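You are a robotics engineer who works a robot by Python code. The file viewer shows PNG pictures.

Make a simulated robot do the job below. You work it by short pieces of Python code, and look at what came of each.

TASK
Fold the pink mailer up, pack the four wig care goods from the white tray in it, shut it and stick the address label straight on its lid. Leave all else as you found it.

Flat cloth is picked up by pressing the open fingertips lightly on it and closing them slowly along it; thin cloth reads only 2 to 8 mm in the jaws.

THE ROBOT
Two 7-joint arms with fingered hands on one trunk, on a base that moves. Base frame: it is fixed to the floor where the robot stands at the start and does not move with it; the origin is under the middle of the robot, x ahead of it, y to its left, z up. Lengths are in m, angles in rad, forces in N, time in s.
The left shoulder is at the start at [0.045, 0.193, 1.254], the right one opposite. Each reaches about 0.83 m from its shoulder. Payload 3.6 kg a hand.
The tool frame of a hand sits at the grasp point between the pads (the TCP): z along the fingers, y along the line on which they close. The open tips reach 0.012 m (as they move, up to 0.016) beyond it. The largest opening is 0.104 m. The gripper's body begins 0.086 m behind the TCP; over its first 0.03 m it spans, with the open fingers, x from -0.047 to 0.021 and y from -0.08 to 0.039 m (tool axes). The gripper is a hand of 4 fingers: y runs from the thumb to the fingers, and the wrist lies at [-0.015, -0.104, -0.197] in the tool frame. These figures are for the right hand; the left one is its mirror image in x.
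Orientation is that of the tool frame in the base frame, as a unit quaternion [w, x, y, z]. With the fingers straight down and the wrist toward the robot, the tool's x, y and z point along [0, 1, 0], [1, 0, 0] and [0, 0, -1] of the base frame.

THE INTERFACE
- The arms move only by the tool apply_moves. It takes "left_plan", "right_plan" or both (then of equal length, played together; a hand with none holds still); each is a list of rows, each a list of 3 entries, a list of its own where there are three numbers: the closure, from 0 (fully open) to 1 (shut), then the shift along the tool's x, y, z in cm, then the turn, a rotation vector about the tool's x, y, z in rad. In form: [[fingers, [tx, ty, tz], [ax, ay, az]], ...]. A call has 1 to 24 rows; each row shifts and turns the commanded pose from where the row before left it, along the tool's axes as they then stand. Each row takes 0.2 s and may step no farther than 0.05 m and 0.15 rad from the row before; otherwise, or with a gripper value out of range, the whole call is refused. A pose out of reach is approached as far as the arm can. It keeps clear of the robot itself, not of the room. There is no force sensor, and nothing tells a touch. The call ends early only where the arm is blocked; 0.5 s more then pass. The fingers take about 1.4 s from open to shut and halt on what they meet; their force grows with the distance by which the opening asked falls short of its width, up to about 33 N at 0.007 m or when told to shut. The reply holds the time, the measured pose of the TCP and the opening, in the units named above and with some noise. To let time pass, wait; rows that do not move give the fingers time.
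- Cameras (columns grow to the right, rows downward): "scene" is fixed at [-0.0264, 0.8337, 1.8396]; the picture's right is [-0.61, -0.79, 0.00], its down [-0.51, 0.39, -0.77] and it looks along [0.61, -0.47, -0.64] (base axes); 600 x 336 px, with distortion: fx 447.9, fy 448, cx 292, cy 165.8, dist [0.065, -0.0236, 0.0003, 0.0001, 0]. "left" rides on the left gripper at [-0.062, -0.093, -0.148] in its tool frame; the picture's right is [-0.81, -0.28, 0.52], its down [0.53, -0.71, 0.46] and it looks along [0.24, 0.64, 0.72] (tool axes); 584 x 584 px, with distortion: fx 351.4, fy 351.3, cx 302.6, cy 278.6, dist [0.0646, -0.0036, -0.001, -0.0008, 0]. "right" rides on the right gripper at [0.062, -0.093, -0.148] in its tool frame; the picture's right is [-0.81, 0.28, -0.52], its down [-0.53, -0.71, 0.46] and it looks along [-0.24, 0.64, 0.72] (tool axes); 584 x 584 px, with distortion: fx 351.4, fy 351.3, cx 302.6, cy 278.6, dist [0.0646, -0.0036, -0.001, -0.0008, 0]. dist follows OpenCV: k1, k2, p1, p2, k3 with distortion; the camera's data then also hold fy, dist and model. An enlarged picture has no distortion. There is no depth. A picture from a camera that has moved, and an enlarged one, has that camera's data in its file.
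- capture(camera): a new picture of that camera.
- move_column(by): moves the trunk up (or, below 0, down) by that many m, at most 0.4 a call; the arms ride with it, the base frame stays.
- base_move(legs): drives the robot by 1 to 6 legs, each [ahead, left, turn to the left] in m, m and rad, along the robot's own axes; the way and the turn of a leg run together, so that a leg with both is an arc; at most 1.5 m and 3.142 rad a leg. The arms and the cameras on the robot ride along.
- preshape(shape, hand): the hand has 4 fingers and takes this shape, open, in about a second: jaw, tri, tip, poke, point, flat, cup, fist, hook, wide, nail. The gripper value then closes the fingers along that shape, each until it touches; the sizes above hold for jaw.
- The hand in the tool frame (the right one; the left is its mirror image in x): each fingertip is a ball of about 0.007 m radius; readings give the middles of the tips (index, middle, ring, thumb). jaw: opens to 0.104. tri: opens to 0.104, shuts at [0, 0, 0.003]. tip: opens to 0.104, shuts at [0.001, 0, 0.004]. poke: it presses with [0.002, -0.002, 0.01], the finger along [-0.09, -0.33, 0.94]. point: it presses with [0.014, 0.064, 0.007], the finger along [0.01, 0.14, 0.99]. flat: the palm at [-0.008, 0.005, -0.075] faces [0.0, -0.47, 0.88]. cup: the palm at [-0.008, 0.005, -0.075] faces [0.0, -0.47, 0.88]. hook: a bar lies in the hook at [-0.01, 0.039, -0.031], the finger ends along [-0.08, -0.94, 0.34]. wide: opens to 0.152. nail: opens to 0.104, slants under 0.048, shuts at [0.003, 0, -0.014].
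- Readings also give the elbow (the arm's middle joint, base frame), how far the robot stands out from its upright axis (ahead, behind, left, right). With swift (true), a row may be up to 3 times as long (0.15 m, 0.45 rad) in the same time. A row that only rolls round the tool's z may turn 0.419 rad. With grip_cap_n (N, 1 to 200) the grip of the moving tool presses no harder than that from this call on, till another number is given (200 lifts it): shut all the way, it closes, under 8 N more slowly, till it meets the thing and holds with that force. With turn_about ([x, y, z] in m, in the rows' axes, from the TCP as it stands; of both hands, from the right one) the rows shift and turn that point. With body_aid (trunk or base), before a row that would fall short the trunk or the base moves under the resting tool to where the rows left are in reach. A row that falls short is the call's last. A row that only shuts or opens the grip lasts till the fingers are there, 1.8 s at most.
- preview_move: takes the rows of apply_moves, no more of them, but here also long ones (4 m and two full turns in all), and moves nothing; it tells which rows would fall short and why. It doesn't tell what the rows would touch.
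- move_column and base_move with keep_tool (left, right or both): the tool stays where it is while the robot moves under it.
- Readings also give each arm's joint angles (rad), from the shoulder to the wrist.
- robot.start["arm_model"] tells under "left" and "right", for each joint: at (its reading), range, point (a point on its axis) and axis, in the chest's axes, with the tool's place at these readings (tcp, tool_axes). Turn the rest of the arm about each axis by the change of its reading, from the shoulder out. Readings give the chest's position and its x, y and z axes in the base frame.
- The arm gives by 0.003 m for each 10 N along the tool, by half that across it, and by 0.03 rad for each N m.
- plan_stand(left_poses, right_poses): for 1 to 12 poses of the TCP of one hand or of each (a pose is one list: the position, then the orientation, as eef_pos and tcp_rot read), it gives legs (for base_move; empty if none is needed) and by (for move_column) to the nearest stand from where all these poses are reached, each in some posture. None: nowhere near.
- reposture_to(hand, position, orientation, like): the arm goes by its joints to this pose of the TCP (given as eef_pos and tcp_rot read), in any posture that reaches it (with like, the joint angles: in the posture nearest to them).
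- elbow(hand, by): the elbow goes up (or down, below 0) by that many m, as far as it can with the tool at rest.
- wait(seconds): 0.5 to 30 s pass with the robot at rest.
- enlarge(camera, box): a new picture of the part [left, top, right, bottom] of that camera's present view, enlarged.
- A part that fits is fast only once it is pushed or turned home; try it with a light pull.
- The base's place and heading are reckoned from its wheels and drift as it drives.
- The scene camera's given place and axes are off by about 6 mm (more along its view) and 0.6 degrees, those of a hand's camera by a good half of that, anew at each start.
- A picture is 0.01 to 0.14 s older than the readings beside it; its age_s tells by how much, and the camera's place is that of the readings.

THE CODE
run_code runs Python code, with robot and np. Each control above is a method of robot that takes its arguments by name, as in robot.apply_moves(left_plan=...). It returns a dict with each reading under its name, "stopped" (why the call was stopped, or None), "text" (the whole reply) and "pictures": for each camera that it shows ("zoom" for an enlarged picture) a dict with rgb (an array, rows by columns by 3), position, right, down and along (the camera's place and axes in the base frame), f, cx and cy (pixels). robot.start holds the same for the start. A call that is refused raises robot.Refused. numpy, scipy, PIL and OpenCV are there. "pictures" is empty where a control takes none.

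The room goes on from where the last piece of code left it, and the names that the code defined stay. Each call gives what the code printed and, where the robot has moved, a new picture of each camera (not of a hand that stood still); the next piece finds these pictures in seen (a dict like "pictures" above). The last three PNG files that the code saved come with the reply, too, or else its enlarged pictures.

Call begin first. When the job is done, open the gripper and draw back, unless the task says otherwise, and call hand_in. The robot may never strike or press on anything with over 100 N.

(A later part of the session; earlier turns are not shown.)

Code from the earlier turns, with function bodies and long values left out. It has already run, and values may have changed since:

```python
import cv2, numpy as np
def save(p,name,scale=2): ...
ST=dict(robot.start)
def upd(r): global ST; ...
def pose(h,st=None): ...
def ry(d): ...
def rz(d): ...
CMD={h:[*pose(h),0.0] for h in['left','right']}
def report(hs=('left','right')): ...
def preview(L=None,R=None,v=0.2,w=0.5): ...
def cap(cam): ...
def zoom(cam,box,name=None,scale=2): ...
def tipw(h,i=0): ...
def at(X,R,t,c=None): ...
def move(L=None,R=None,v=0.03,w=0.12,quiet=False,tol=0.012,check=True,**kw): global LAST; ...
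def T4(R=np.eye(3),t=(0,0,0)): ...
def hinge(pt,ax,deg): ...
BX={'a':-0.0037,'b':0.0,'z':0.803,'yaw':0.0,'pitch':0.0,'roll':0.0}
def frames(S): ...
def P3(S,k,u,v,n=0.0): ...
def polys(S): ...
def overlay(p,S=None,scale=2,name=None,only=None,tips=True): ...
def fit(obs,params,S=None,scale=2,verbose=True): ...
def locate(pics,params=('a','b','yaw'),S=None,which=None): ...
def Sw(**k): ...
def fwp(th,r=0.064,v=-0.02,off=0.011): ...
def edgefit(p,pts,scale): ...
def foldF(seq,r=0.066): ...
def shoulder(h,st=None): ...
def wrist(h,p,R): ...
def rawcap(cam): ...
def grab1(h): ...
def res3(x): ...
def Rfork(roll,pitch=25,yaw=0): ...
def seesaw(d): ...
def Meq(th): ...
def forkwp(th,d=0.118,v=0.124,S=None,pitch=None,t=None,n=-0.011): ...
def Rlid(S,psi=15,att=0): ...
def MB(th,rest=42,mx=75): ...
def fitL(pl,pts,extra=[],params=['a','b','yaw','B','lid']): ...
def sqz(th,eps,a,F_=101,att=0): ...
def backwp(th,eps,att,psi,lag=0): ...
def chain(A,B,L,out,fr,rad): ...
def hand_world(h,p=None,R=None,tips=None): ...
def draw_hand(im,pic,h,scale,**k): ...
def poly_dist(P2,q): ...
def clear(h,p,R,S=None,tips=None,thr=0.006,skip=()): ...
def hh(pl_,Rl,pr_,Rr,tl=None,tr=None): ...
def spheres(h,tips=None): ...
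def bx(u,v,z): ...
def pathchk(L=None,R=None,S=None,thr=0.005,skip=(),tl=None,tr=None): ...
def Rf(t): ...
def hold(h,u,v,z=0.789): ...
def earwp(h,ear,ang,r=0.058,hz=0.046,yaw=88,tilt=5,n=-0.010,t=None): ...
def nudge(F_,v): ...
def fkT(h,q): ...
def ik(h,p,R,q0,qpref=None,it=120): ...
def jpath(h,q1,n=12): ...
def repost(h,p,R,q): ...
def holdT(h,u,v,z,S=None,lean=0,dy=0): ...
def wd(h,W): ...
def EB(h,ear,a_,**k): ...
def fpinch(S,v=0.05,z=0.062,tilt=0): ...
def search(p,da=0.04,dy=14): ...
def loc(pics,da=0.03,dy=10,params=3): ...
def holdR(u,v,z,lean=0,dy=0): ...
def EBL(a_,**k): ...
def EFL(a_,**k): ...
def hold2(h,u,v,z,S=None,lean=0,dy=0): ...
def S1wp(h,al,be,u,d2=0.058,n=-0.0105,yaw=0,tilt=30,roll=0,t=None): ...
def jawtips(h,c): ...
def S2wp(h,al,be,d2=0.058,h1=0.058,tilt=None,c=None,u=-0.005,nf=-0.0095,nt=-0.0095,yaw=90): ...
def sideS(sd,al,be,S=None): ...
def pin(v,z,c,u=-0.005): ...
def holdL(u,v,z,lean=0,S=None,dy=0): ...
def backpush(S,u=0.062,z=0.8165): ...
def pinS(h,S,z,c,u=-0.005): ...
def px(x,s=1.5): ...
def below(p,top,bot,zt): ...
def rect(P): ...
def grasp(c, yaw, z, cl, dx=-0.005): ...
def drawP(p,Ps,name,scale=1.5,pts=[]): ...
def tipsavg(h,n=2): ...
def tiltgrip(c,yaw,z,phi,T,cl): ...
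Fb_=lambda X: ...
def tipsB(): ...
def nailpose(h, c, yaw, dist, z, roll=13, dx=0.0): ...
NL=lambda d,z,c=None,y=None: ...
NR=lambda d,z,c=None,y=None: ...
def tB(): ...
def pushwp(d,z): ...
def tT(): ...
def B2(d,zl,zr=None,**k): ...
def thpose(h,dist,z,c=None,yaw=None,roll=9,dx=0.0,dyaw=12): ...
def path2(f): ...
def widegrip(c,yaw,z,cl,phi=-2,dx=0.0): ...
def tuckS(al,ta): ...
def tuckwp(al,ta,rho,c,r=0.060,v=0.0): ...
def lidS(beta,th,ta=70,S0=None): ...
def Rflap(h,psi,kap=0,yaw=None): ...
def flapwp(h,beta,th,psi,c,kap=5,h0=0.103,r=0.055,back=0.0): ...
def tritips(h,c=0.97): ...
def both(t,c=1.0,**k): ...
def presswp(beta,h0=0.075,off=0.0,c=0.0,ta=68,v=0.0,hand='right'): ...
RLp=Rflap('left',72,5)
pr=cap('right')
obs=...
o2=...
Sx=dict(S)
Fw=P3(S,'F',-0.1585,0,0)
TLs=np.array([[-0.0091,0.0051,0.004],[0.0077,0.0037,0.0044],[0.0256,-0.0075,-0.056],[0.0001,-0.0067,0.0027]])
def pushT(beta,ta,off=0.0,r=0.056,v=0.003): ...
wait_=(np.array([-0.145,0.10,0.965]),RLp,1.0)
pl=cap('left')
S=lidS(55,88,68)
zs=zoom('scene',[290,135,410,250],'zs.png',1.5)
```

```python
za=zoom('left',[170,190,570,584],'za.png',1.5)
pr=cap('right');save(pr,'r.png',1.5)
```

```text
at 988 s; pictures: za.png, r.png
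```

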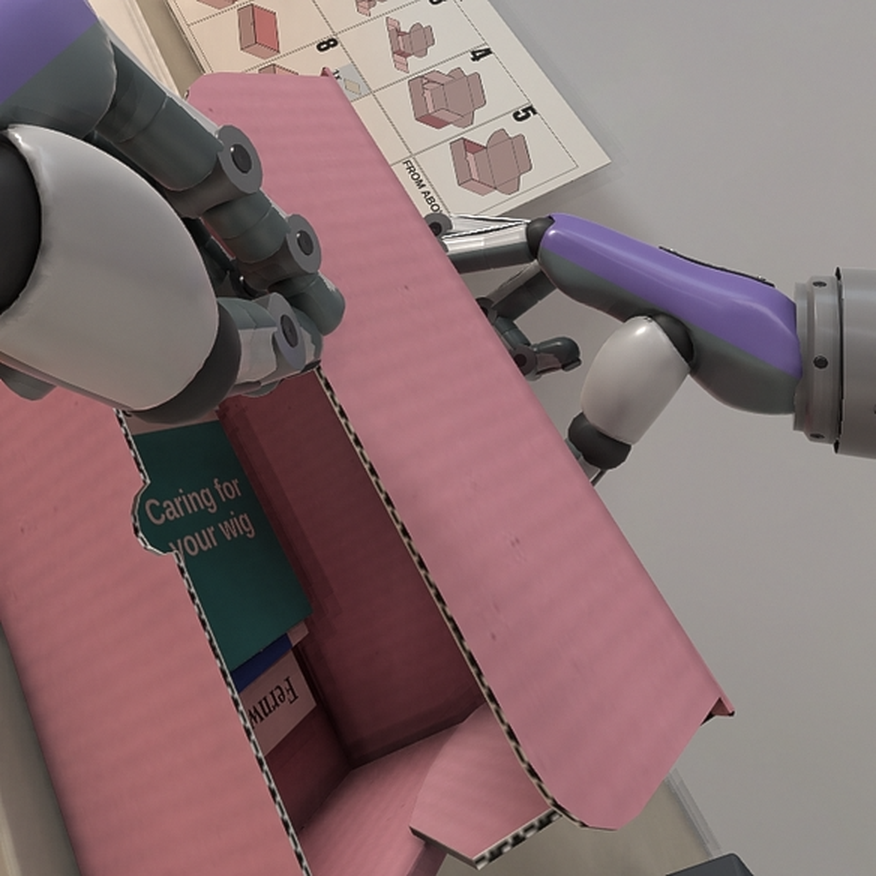

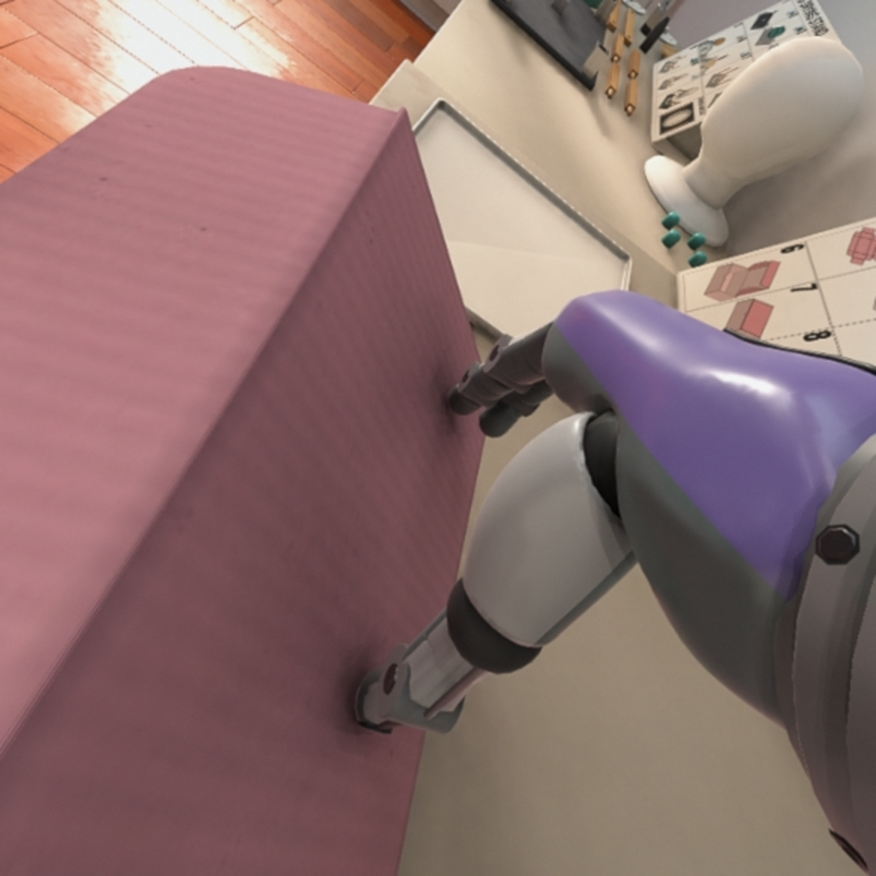

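```python
S=lidS(46,88,68)
o2=[(za,'lid',(0.3115,0.114,-0.0027),(328,68)),(za,'lid',(0.3115,-0.114,-0.0027),(734,713)),(za,'dR',(0.2795,-0.185,-0.0013),(478,866)),(za,'dR',(0.2265,-0.185,0),(411,829)),
(za,'tuck',(0.3875,-0.093,-0.0013),(555,805)),(za,'F',(-0.1585,0.0155,-0.0013),(145,484)),(za,'F',(-0.1585,-0.0155,-0.0013),(175,552)),(za,'base',(0.077,-0.1177,0),(352,768)),(pr,'lid',(0.3115,0.114,-0.0027),(403,109))]
fit(o2,['a','b','yaw','lid','tuck','F','B'],S,1.5);print('beta',S['lid']-(90-S['B']))
Sx=dict(S)
overlay(za,S,1.5,'za.png',only=['lid','base','tuck','F','dR'])
upd(robot.wait(seconds=0.5))
print([np.round((np.linalg.inv(frames(S)['lid'])@np.r_[tipw('right',i),1])[:3]-[0.1585,0,0],4) for i in (0,1,3)],ST['right_fingertips'])
```

```text
{'a': np.float64(-0.0175), 'b': np.float64(0.0921), 'yaw': np.float64(1.9252), 'lid': np.float64(45.1114), 'tuck': np.float64(63.2075), 'F': np.float64(85.9932), 'B': np.float64(91.7347)} res mm [0.4 2.5 1.7 0.7 2.1 4.4 5.9 0.1 0.6]
beta 46.84614670124618
[array([ 0.0594,  0.0591, -0.0114]), array([ 0.0454,  0.0585, -0.0215]), array([ 0.0623, -0.0556, -0.0097])] [[0.0095, 0.0576, 0.0021], [-0.0076, 0.0589, 0.0042], [-0.025, -0.0073, -0.0565], [0.0005, -0.0568, 0.002]]
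at 991 s; pictures: scene, za.png
```

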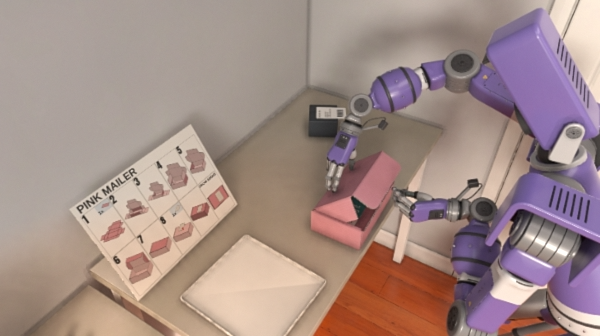

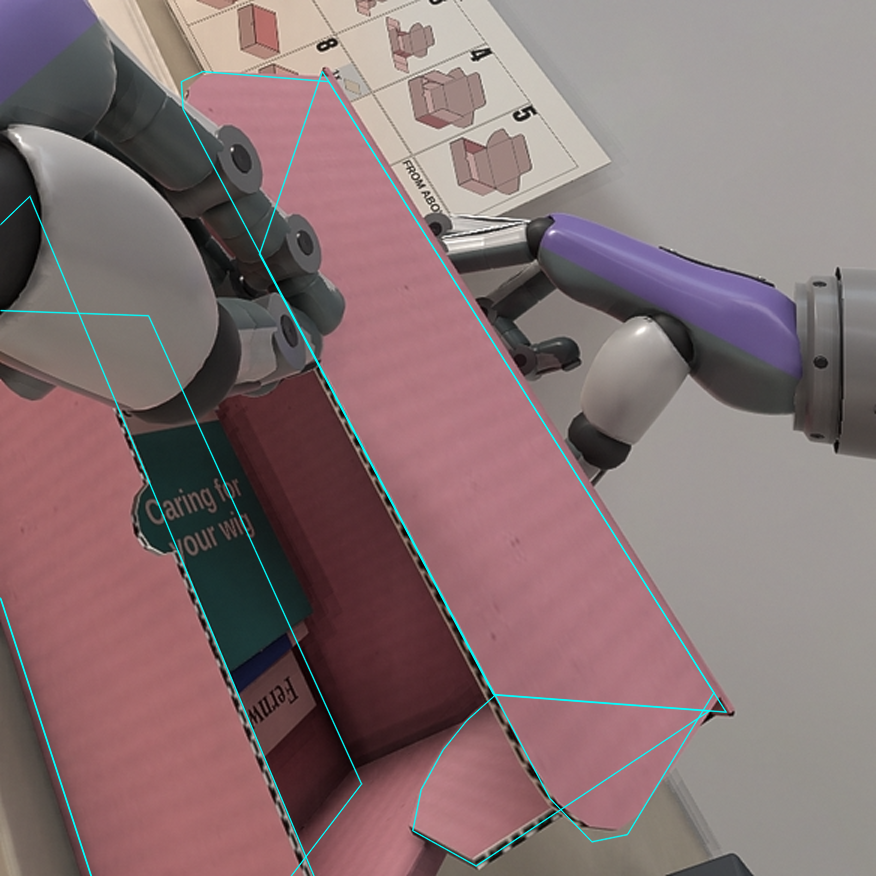

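```python
BX.update({k:Sx[k] for k in('a','b','F','B','yaw')});BX['b']=0.0925
def pushT(beta,ta,off=0.0,r=0.055,v=0.003,kap=5):
    return at(P3(lidS(beta,88,ta),'tuck',0.3115+r,v,-0.0027-0.008-off),Rflap('left',72,kap),TLs[1],1.0)
W0=[(np.array([-0.145,0.10,0.995]),Rflap('left',72,15),1.0),pushT(47,63,0.015,kap=20)]
pathchk(L=W0,S=lidS(47,88,63),tl=TLs,thr=0.012)
W1=[pushT(47,63,kap=20),pushT(47,75,kap=17),pushT(47,88,kap=12),pushT(47,102,kap=8)]
for w,ta in zip(W1,(63,75,88,102)): print(np.round(w[0],3),clear('left',w[0],w[1],lidS(47,88,ta),TLs,thr=0.006))
print(preview(L=W0+W1)[:200])
move(L=W0,v=0.015,quiet=True)
move(L=W1,v=0.006)
report(['right'])
pl=cap('left');S=lidS(47,88,98);overlay(pl,S,1.5,'l.png',only=['lid','base','tuck','F'])
zs=zoom('scene',[290,135,410,250],'zs.png',1.5)
```

```text
clear: {'l:tuck': (10.0, 'f1_7', '1/4')} hands f0_7-palm 110
[-0.111  0.089  0.987] ['tuck/f1_7 1', 'tuck/f1_6 4']
[-0.109  0.09   0.975] ['tuck/f1_7 1', 'tuck/f1_6 4']
[-0.103  0.09   0.964] ['tuck/f1_7 1', 'tuck/f1_6 4']
[-0.095  0.09   0.954] ['tuck/f1_7 1', 'tuck/f1_6 4']
every row is in reach
left fingertips at the last pose, as now bent (base frame): [[0.582, 0.057, 0.963], [0.577, 0.05, 0.944], [0.51, 0.042, 0.937], [0.578, 0.052, 0.955]]
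left p [-0.097   0.0924  0.9522] err mm [-2.   2.  -1.3] rot err [-0.  -0.2  0.1] w 0.0 q [ 0.68  0.11 -1.1   2.08  1.9   1.63 -0.56]
right p [0.0259 0.0951 0.9336] err mm [0.1 1.  0.4] rot err [-0.1  0.1 -0. ] w 0.09 q [ 2.32  0.32 -2.15  1.21 -0.53  0.81  2.04]
at 998 s; pictures: scene, left, l.png, zs.png
```

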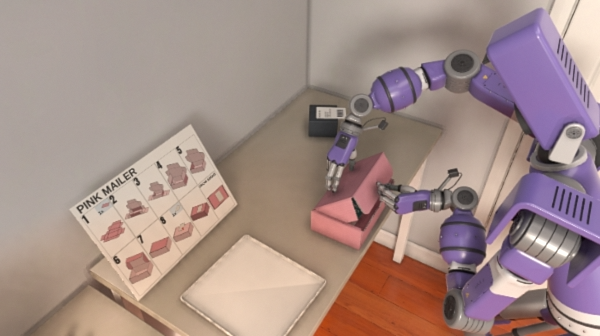

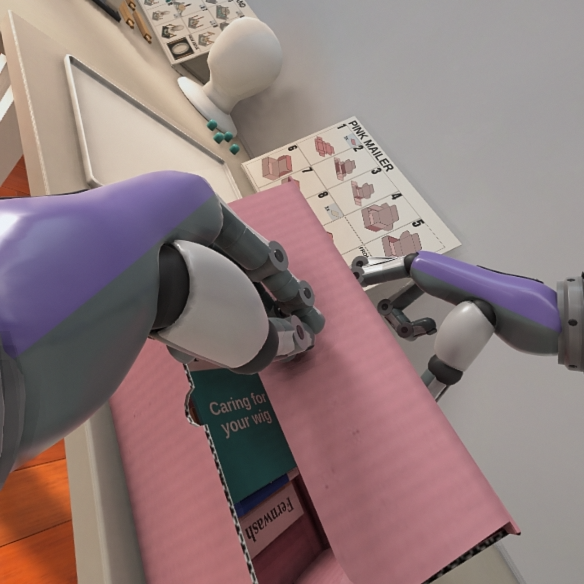

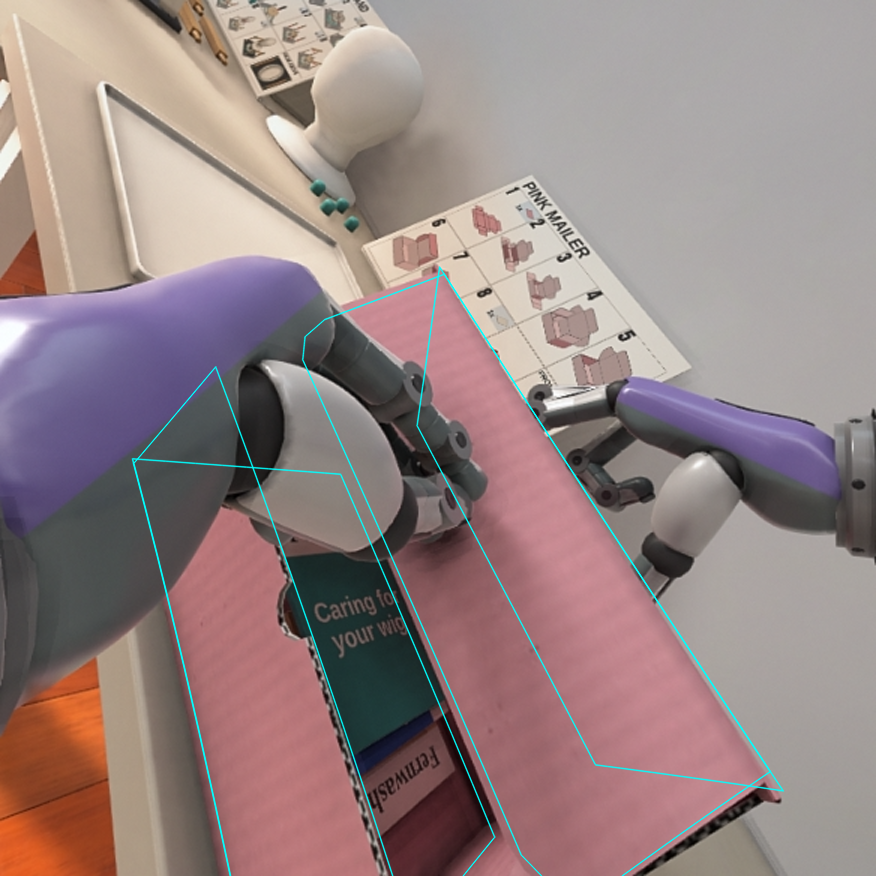

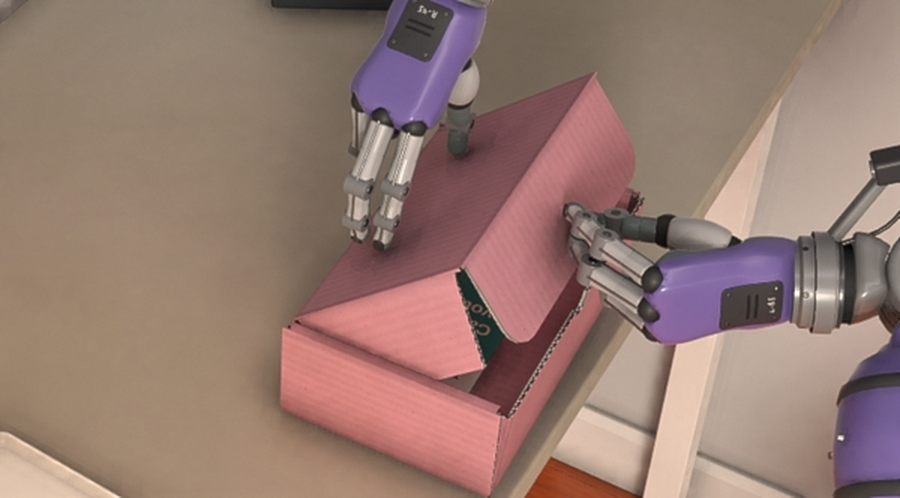

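```python
Hh_=P3(BX,'lid',0.1585,0,0)
tipoff=np.array([0,0,0.0])
pR0=CMD['right'][0].copy();RR0=CMD['right'][1].copy()
mR=RR0@np.array([0.004,0,0.002])
def rarc(db,dh=0.0):
    x=pR0+mR-Hh_;Rb=rz(BX['yaw'])@ry(-db)@rz(-BX['yaw']);x=Rb@x
    xx=x.copy();xx[1]=0
    return (Hh_+x+dh*xx/np.linalg.norm(xx)-mR,RR0,0.0)
print(rarc(0)[0],rarc(10)[0],rarc(20)[0])
move(R=[rarc(5),rarc(10)],L=[pushT(52,104,kap=7),pushT(56.5,106,kap=5)],v=0.005)
pl=cap('left');S=lidS(57,88,103);overlay(pl,S,1.5,'l.png',only=['lid','base','tuck','F'])
zs=zoom('scene',[290,135,410,250],'zs.png',1.5)
```

```text
[0.0258 0.0941 0.9332] [0.0179 0.0938 0.9261] [0.0114 0.0936 0.9177]
left p [-0.1024  0.0922  0.9267] err mm [-2.   1.9  0.9] rot err [0.1 0.3 0. ] w 0.0 q [ 0.65  0.15 -1.14  2.01  1.85  1.6  -0.41]
right p [0.018  0.0946 0.9255] err mm [ 0.1  0.8 -0.6] rot err [ 0.   0.1 -0. ] w 0.0991 q [ 2.32  0.34 -2.17  1.25 -0.55  0.77  2.05]
at 1001 s; pictures: scene, right, left, l.png, zs.png
```

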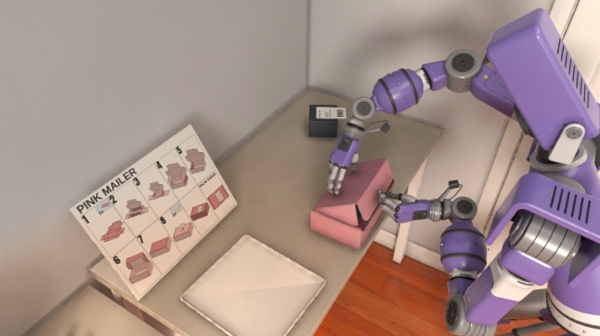

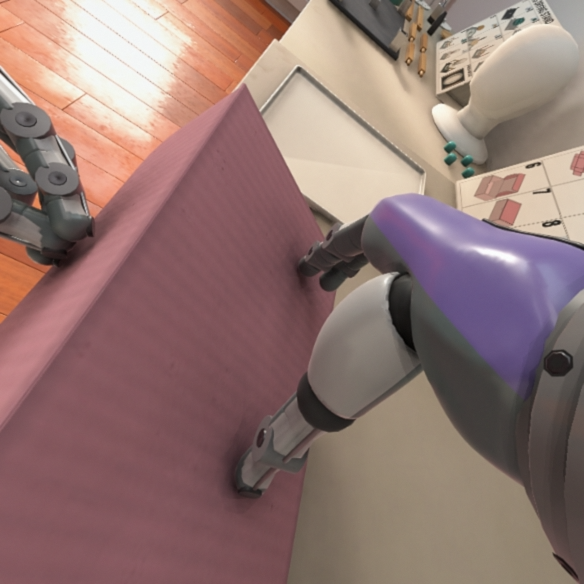

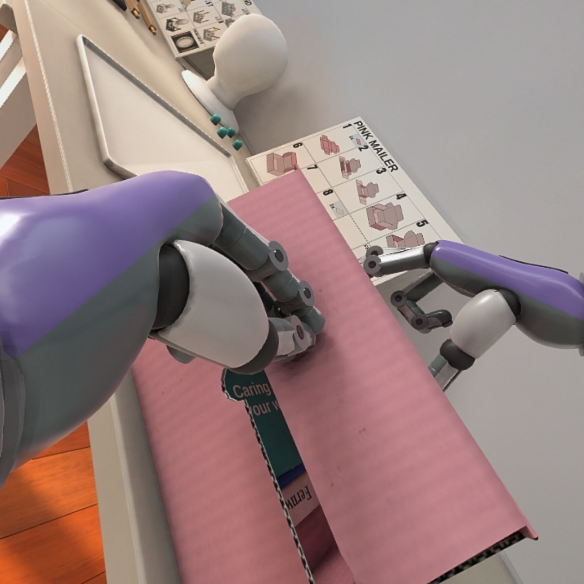

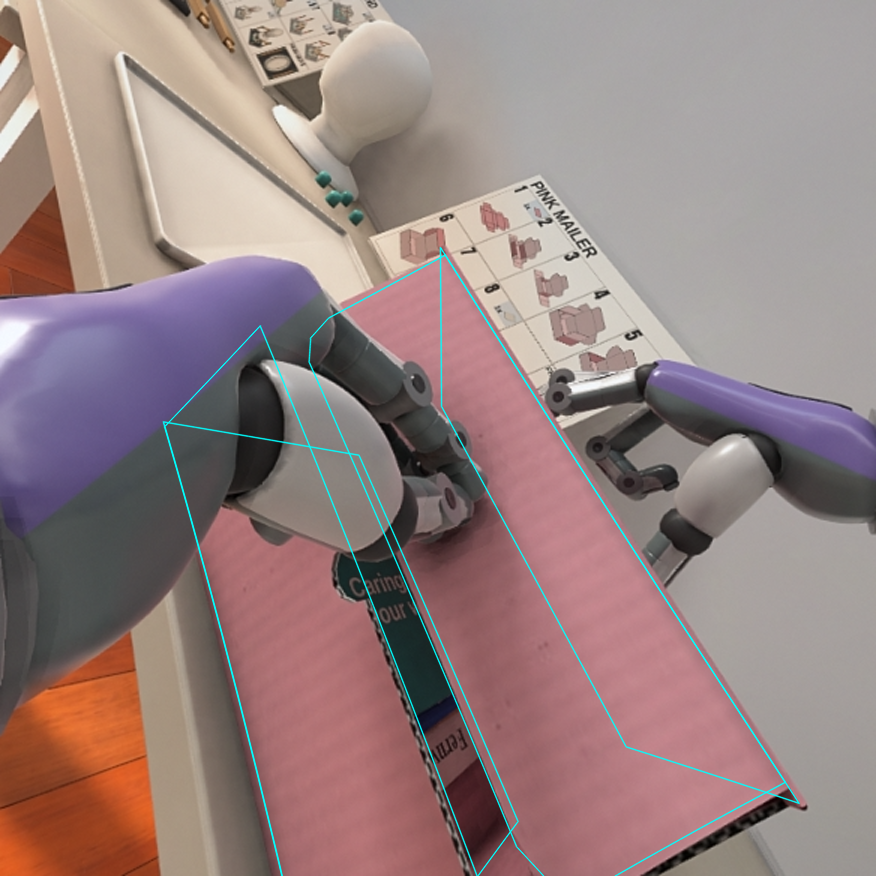

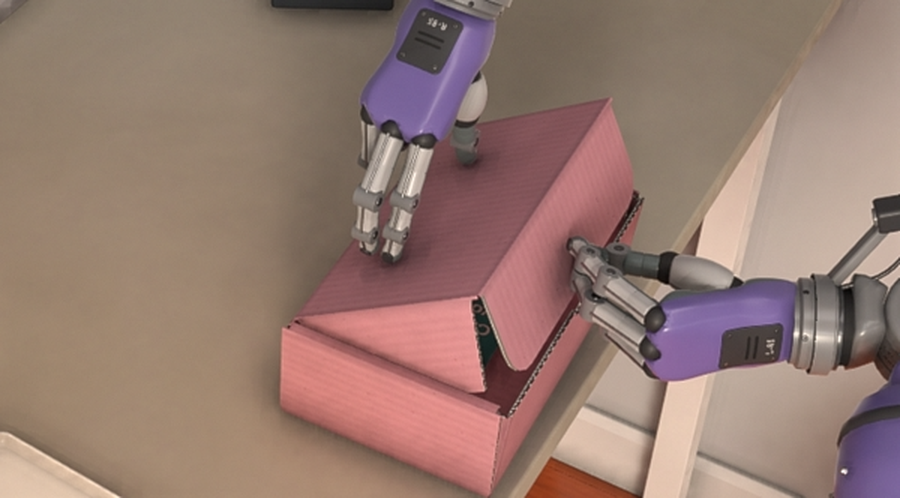

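```python
move(R=[rarc(15.5),rarc(21)],L=[pushT(61.5,107,kap=5),pushT(66.5,107,kap=5)],v=0.004)
pl=cap('left');S=lidS(67,88,103);overlay(pl,S,1.5,'l.png',only=['lid','base','tuck','F'])
zs=zoom('scene',[290,135,410,250],'zs.png',1.5)
```

```text
left p [-0.105   0.0915  0.8972] err mm [-1.7  1.3 -1. ] rot err [-0.   0.3  0.1] w 0.0 q [ 0.64  0.17 -1.16  1.93  1.84  1.59 -0.32]
right p [0.0095 0.0943 0.9178] err mm [-1.3  0.6  1. ] rot err [-0.1  0.1 -0. ] w 0.0971 q [ 2.32  0.35 -2.18  1.3  -0.56  0.74  2.06]
at 1004 s; pictures: scene, right, left, l.png, zs.png
```

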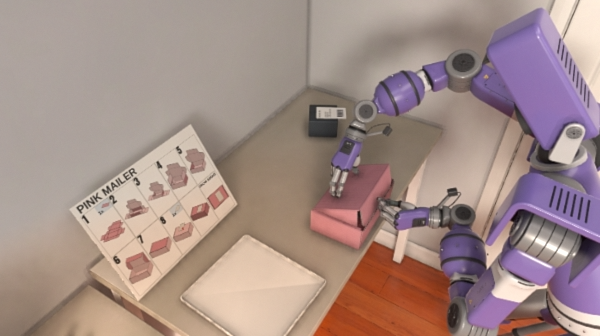

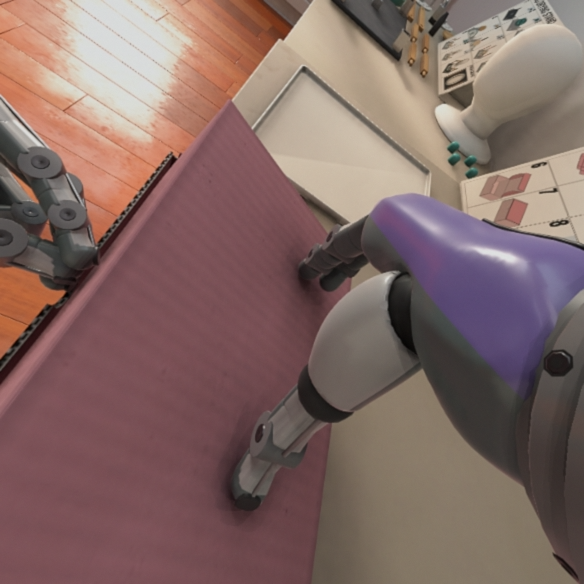

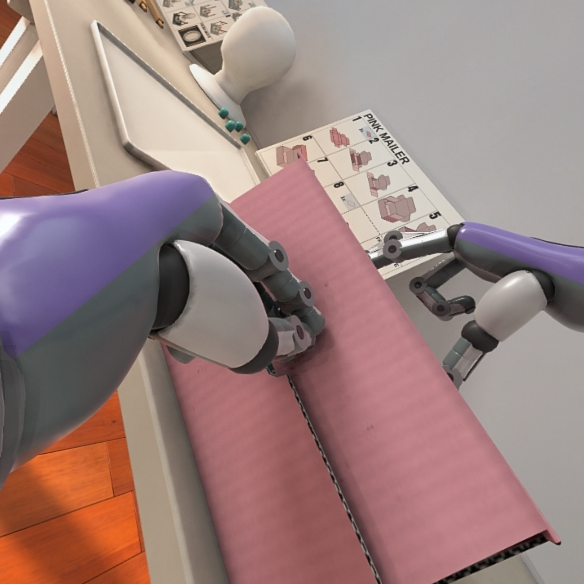

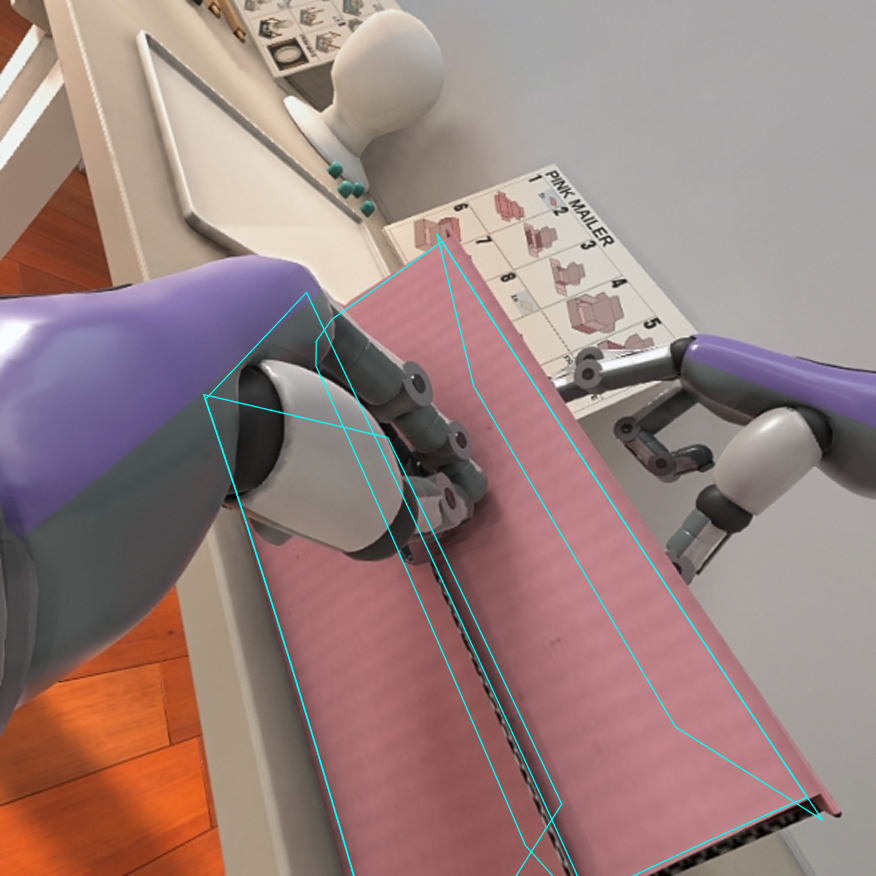

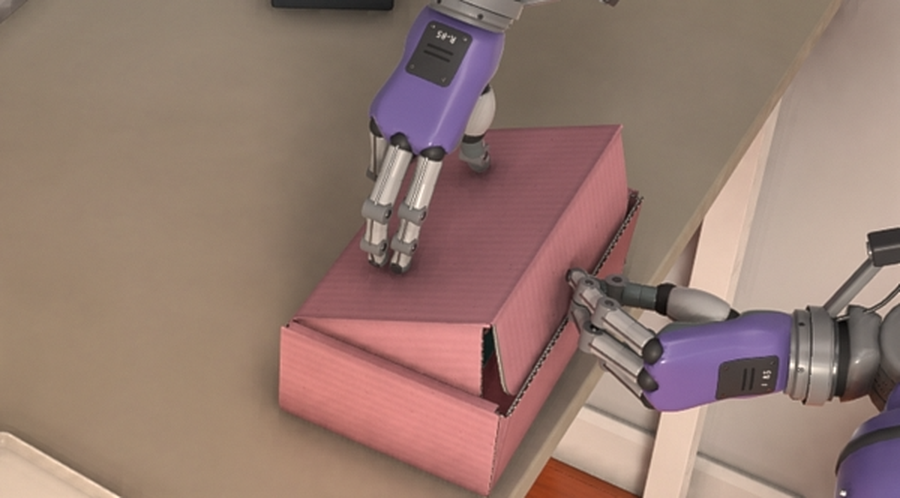

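```python
pL0,RL0,_=CMD['left']
move(R=[rarc(24),rarc(28)],L=[(pL0+np.array([-0.002,0,-0.003]),RL0,1.0),(pL0+np.array([-0.014,0,-0.001]),RL0,1.0)],v=0.003)
move(L=[(pL0+np.array([-0.04,0,0.02]),RL0,1.0)],v=0.012)
pl=cap('left');S=lidS(72,88,98);overlay(pl,S,1.5,'l.png',only=['lid','base','tuck','F'])
zs=zoom('scene',[290,135,410,250],'zs.png',1.5)
```

```text
left p [-0.1185  0.0924  0.8957] err mm [-1.2  2.1 -1.5] rot err [-0.   0.3  0.1] w 0.0 q [ 0.61  0.17 -1.18  1.95  1.81  1.61 -0.32]
right p [0.008  0.0944 0.9119] err mm [0.7 0.9 1.6] rot err [ 0.5  0.1 -0.4] w 0.0959 q [ 2.31  0.36 -2.18  1.32 -0.56  0.71  2.06]
left p [-0.1444  0.0916  0.9164] err mm [-1.1  1.4 -1.8] rot err [0.1 0.2 0.1] w 0.0 q [ 0.56  0.17 -1.21  2.05  1.75  1.65 -0.39]
at 1008 s; pictures: scene, right, left, l.png, zs.png
```

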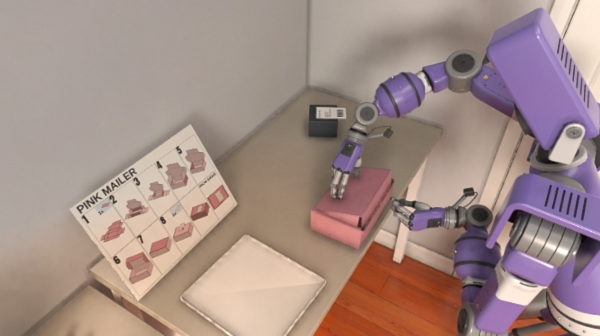

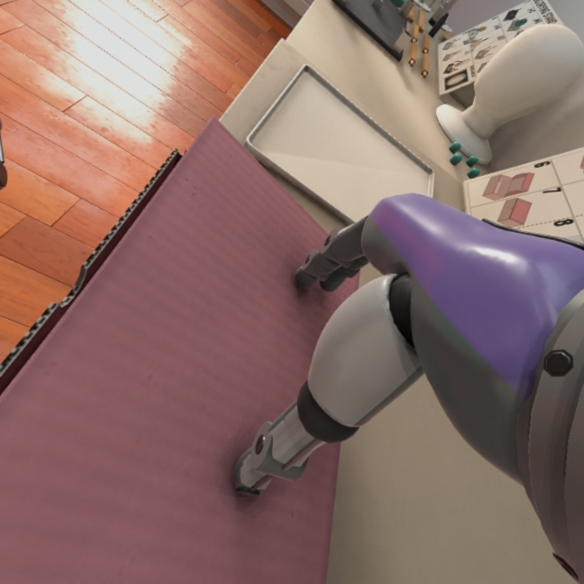

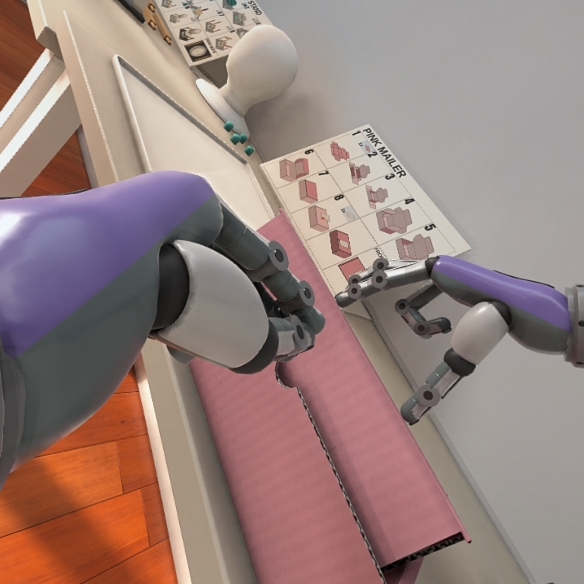

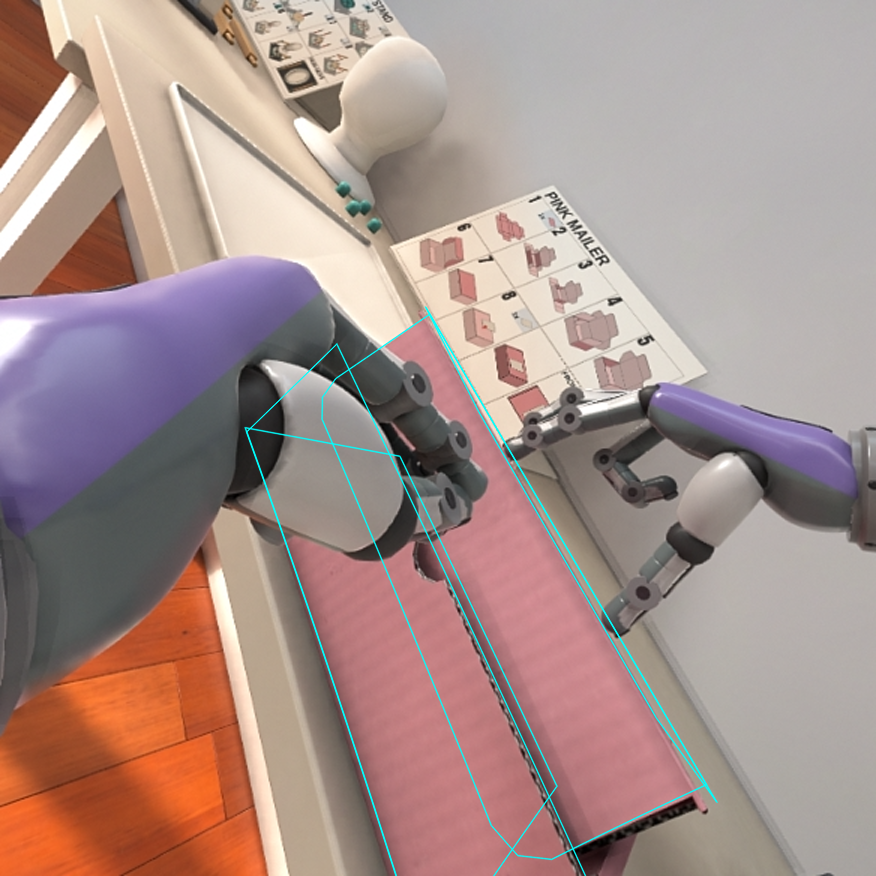

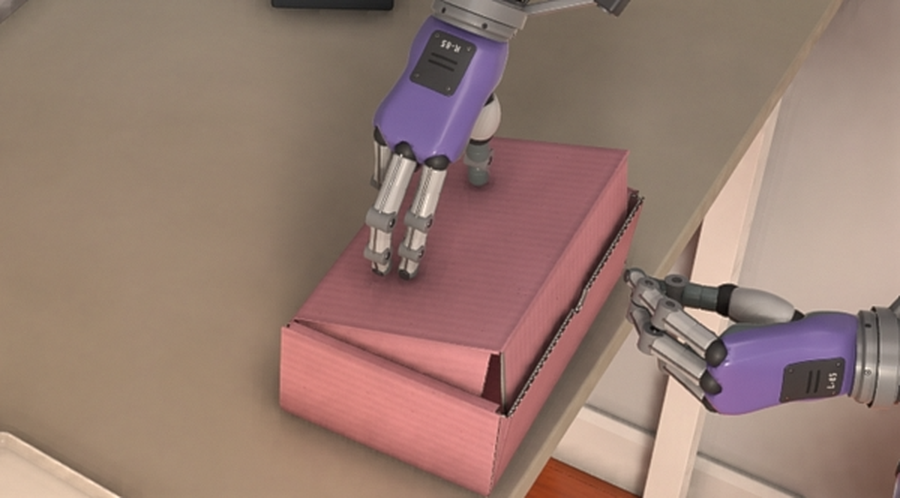

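```python
move(R=[rarc(34),rarc(40),rarc(44)],v=0.004)
zs0=zoom('scene',[290,135,410,250],'zs0.png',1.5)
move(R=[(CMD['right'][0]+np.array([0,0,0.012]),None,0.0)],v=0.003,quiet=True)
move(R=[(CMD['right'][0]+np.array([0,0,0.015]),None,0.0)],v=0.01)
upd(robot.wait(seconds=1.0))
pl=cap('left');S=lidS(86,88,90);overlay(pl,S,1.5,'l.png',only=['lid','base','F'])
zs=zoom('scene',[290,135,410,250],'zs.png',1.5)
```

```text
right p [0.0031 0.0932 0.8951] err mm [ 0.7 -0.1  1.1] rot err [ 0.4  0.  -0.4] w 0.0954 q [ 2.29  0.36 -2.19  1.34 -0.57  0.68  2.05]
right p [0.0011 0.0931 0.9206] err mm [-1.2 -0.2 -0.4] rot err [ 0.   0.1 -0. ] w 0.0965 q [ 2.34  0.37 -2.19  1.35 -0.56  0.71  2.08]
at 1016 s; pictures: scene, right, zs0.png, l.png, zs.png
```

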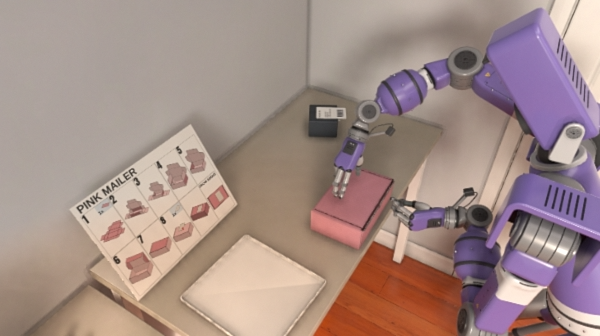

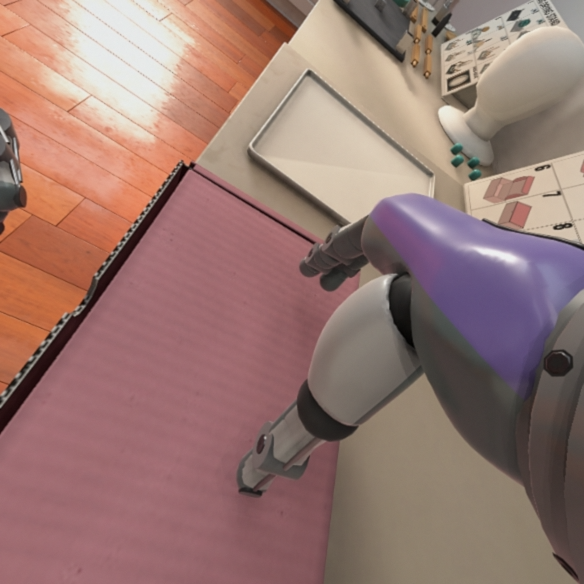

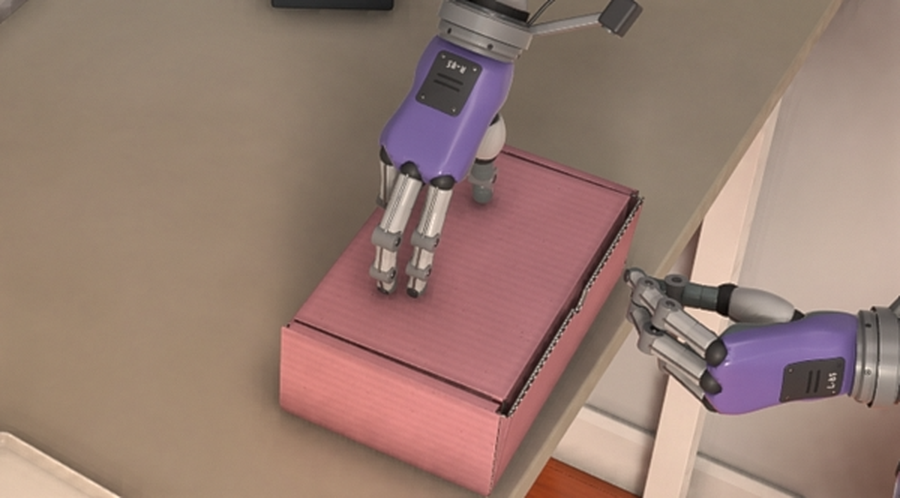

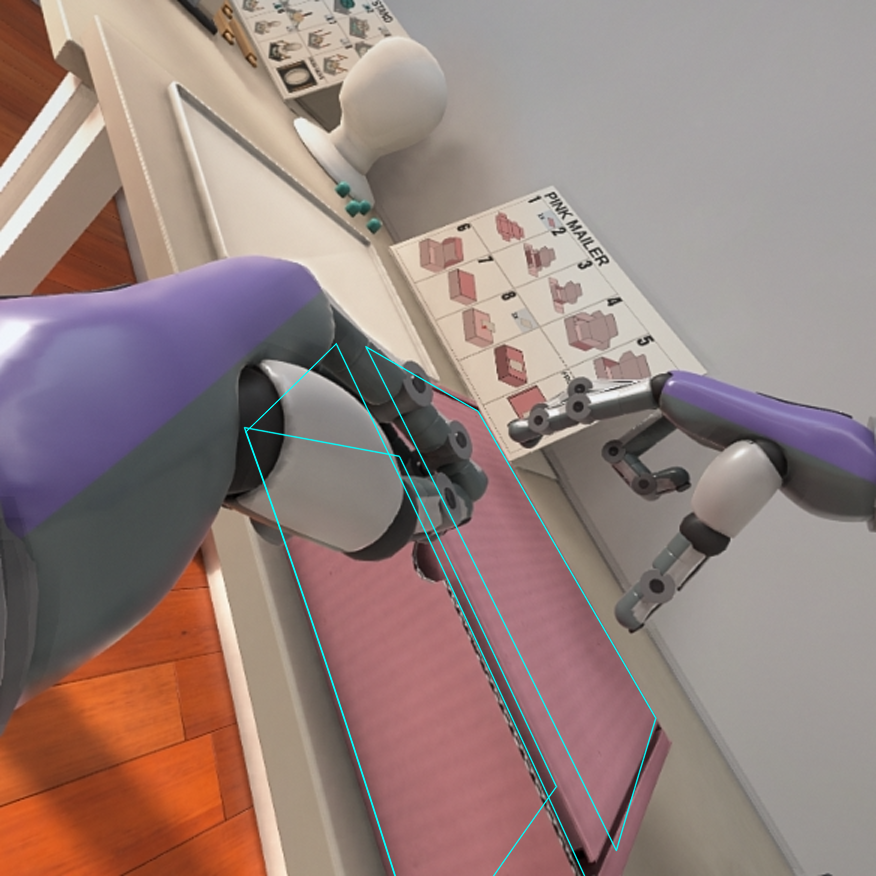

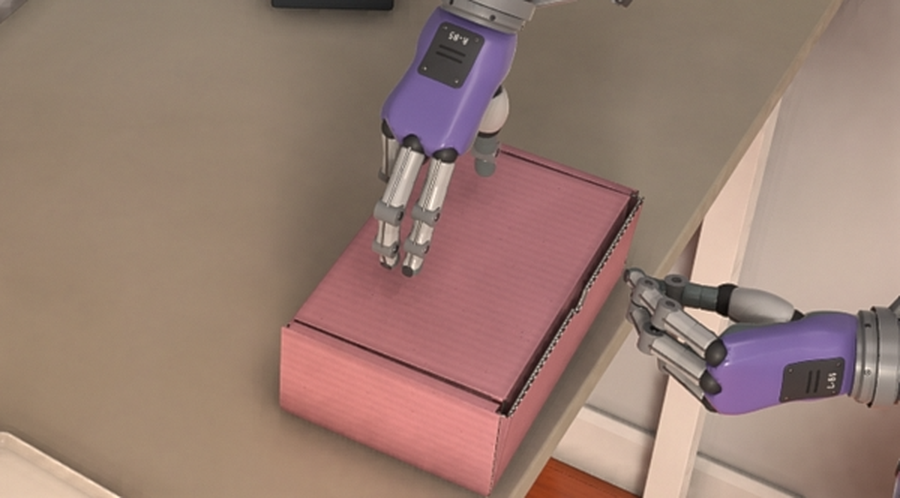

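```python
pc=P3(BX,'base',-0.050,0,0);print(pc)
move(R=[(np.array([pc[0],pc[1],0.915]),RR0,0.0)],v=0.015,quiet=True)
move(R=[(np.array([pc[0],pc[1],0.8895]),RR0,0.0)],v=0.004)
zs0=zoom('scene',[290,135,410,250],'zs0.png',1.5)
def pushF(Fa,off=0.0,hgt=0.058):
    S=dict(BX);S['F']=Fa
    return at(P3(S,'F',-0.0785-hgt,0.003,-0.0027-0.008-off),RLp,TLs[1],1.0)
w=pushF(85,0.01);print(w[0],clear('left',w[0],w[1],lidS(90,88,90),TLs,thr=0.015))
move(L=[(np.array([-0.145,0.092,0.875]),RLp,1.0),pushF(85,0.008)],v=0.012,quiet=True)
move(L=[pushF(90,-0.002)],v=0.003)
report(['right'])
zs=zoom('scene',[290,135,410,250],'zs.png',1.5)
```

```text
[-0.0675  0.0908  0.8026]
right p [-0.0674  0.0913  0.891 ] err mm [0.1 0.5 1.5] rot err [ 0.2  0.1 -0.1] w 0.0965 q [ 2.42  0.44 -2.31  1.7  -0.64  0.45  2.19]
[-0.1264  0.0896  0.8666] ['F/f0_7 9', 'F/f1_7 12']
left p [-0.1113  0.0922  0.8678] err mm [-1.9  2.  -0.9] rot err [ 0.2 -0.   0.1] w 0.0 q [ 0.62  0.21 -1.19  1.88  1.83  1.56 -0.21]
right p [-0.0671  0.091   0.8908] err mm [0.3 0.2 1.3] rot err [ 0.5 -0.2 -0.1] w 0.0968 q [ 2.42  0.44 -2.31  1.7  -0.64  0.45  2.19]
at 1025 s; pictures: scene, right, left, zs0.png, zs.png
```

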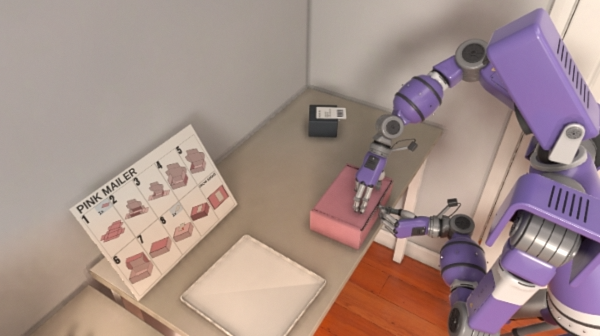

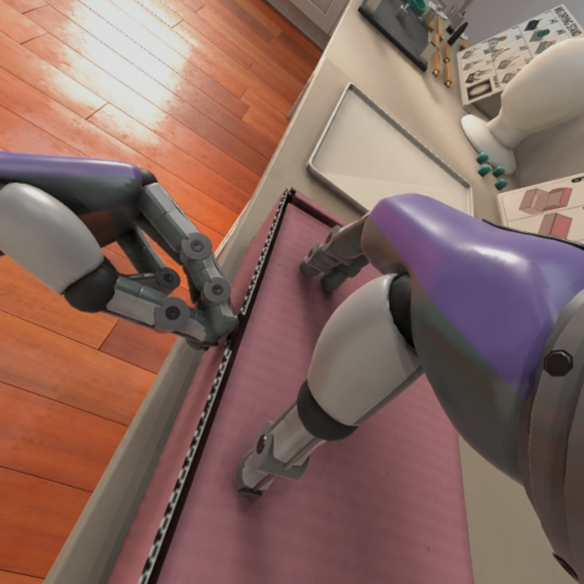

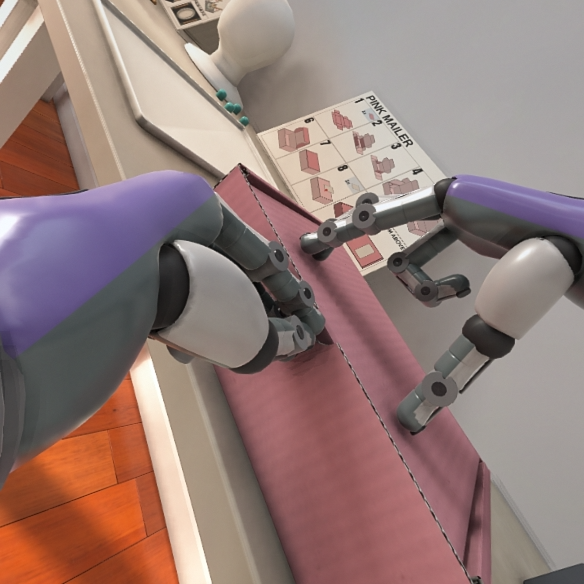

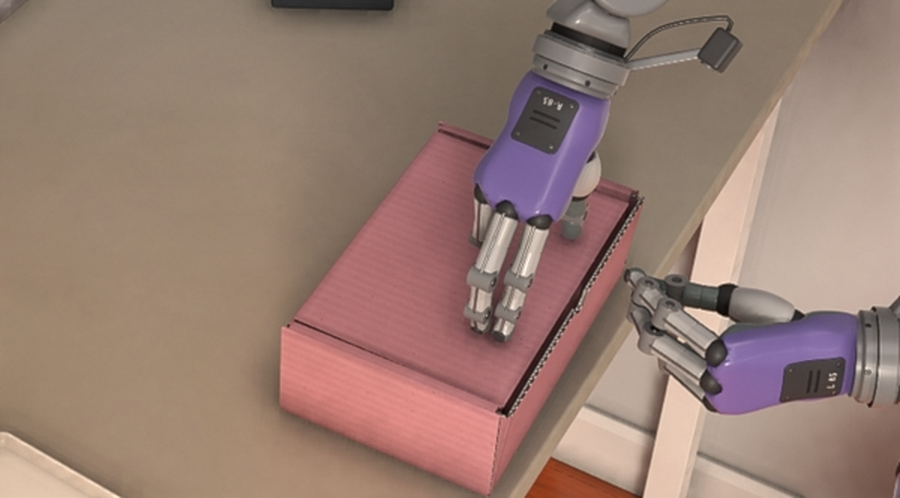

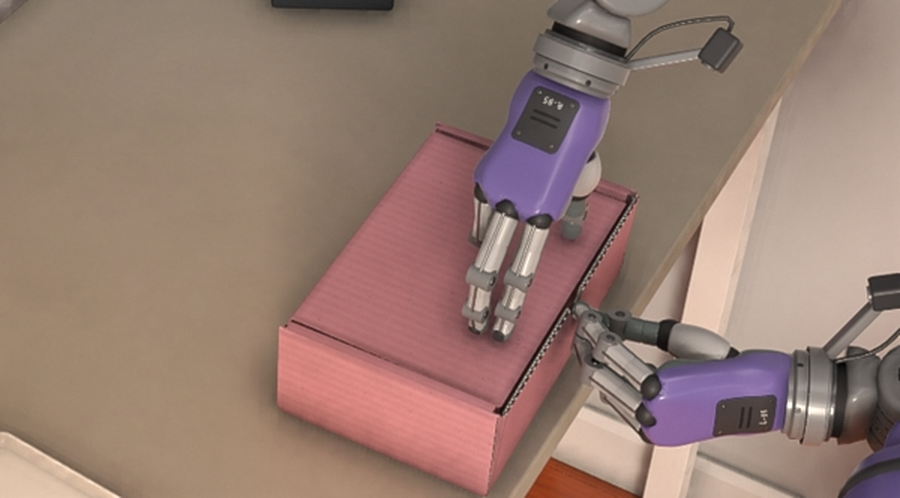

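```python
move(L=[pushF(85,0.02)],v=0.006,quiet=True)
move(R=[(np.array([pc[0],pc[1],0.91]),RR0,0.0)],v=0.006,quiet=True)
move(R=[(np.array([pc[0]+0.02,pc[1]-0.06,0.98]),RR0,0.0)],L=[(np.array([-0.16,0.11,0.93]),RLp,1.0)],v=0.02)
upd(robot.wait(seconds=1.0))
zs=zoom('scene',[290,135,410,250],'zs.png',1.5)
pl=cap('left');pr=cap('right');save(pl,'l.png',1.5);save(pr,'r.png',1.5)
```

```text
left p [-0.162   0.1107  0.9295] err mm [-2.   0.7 -0.5] rot err [0.1 0.1 0. ] w 0.0 q [ 0.54  0.26 -1.23  2.18  1.75  1.64 -0.42]
right p [-0.0476  0.0319  0.9799] err mm [-0.2  1.1 -0.1] rot err [ 0.   0.1 -0.3] w 0.0968 q [ 2.55  0.62 -2.22  1.67 -0.63  0.75  2.17]
at 1033 s; pictures: scene, right, left, zs.png, l.png, r.png
```

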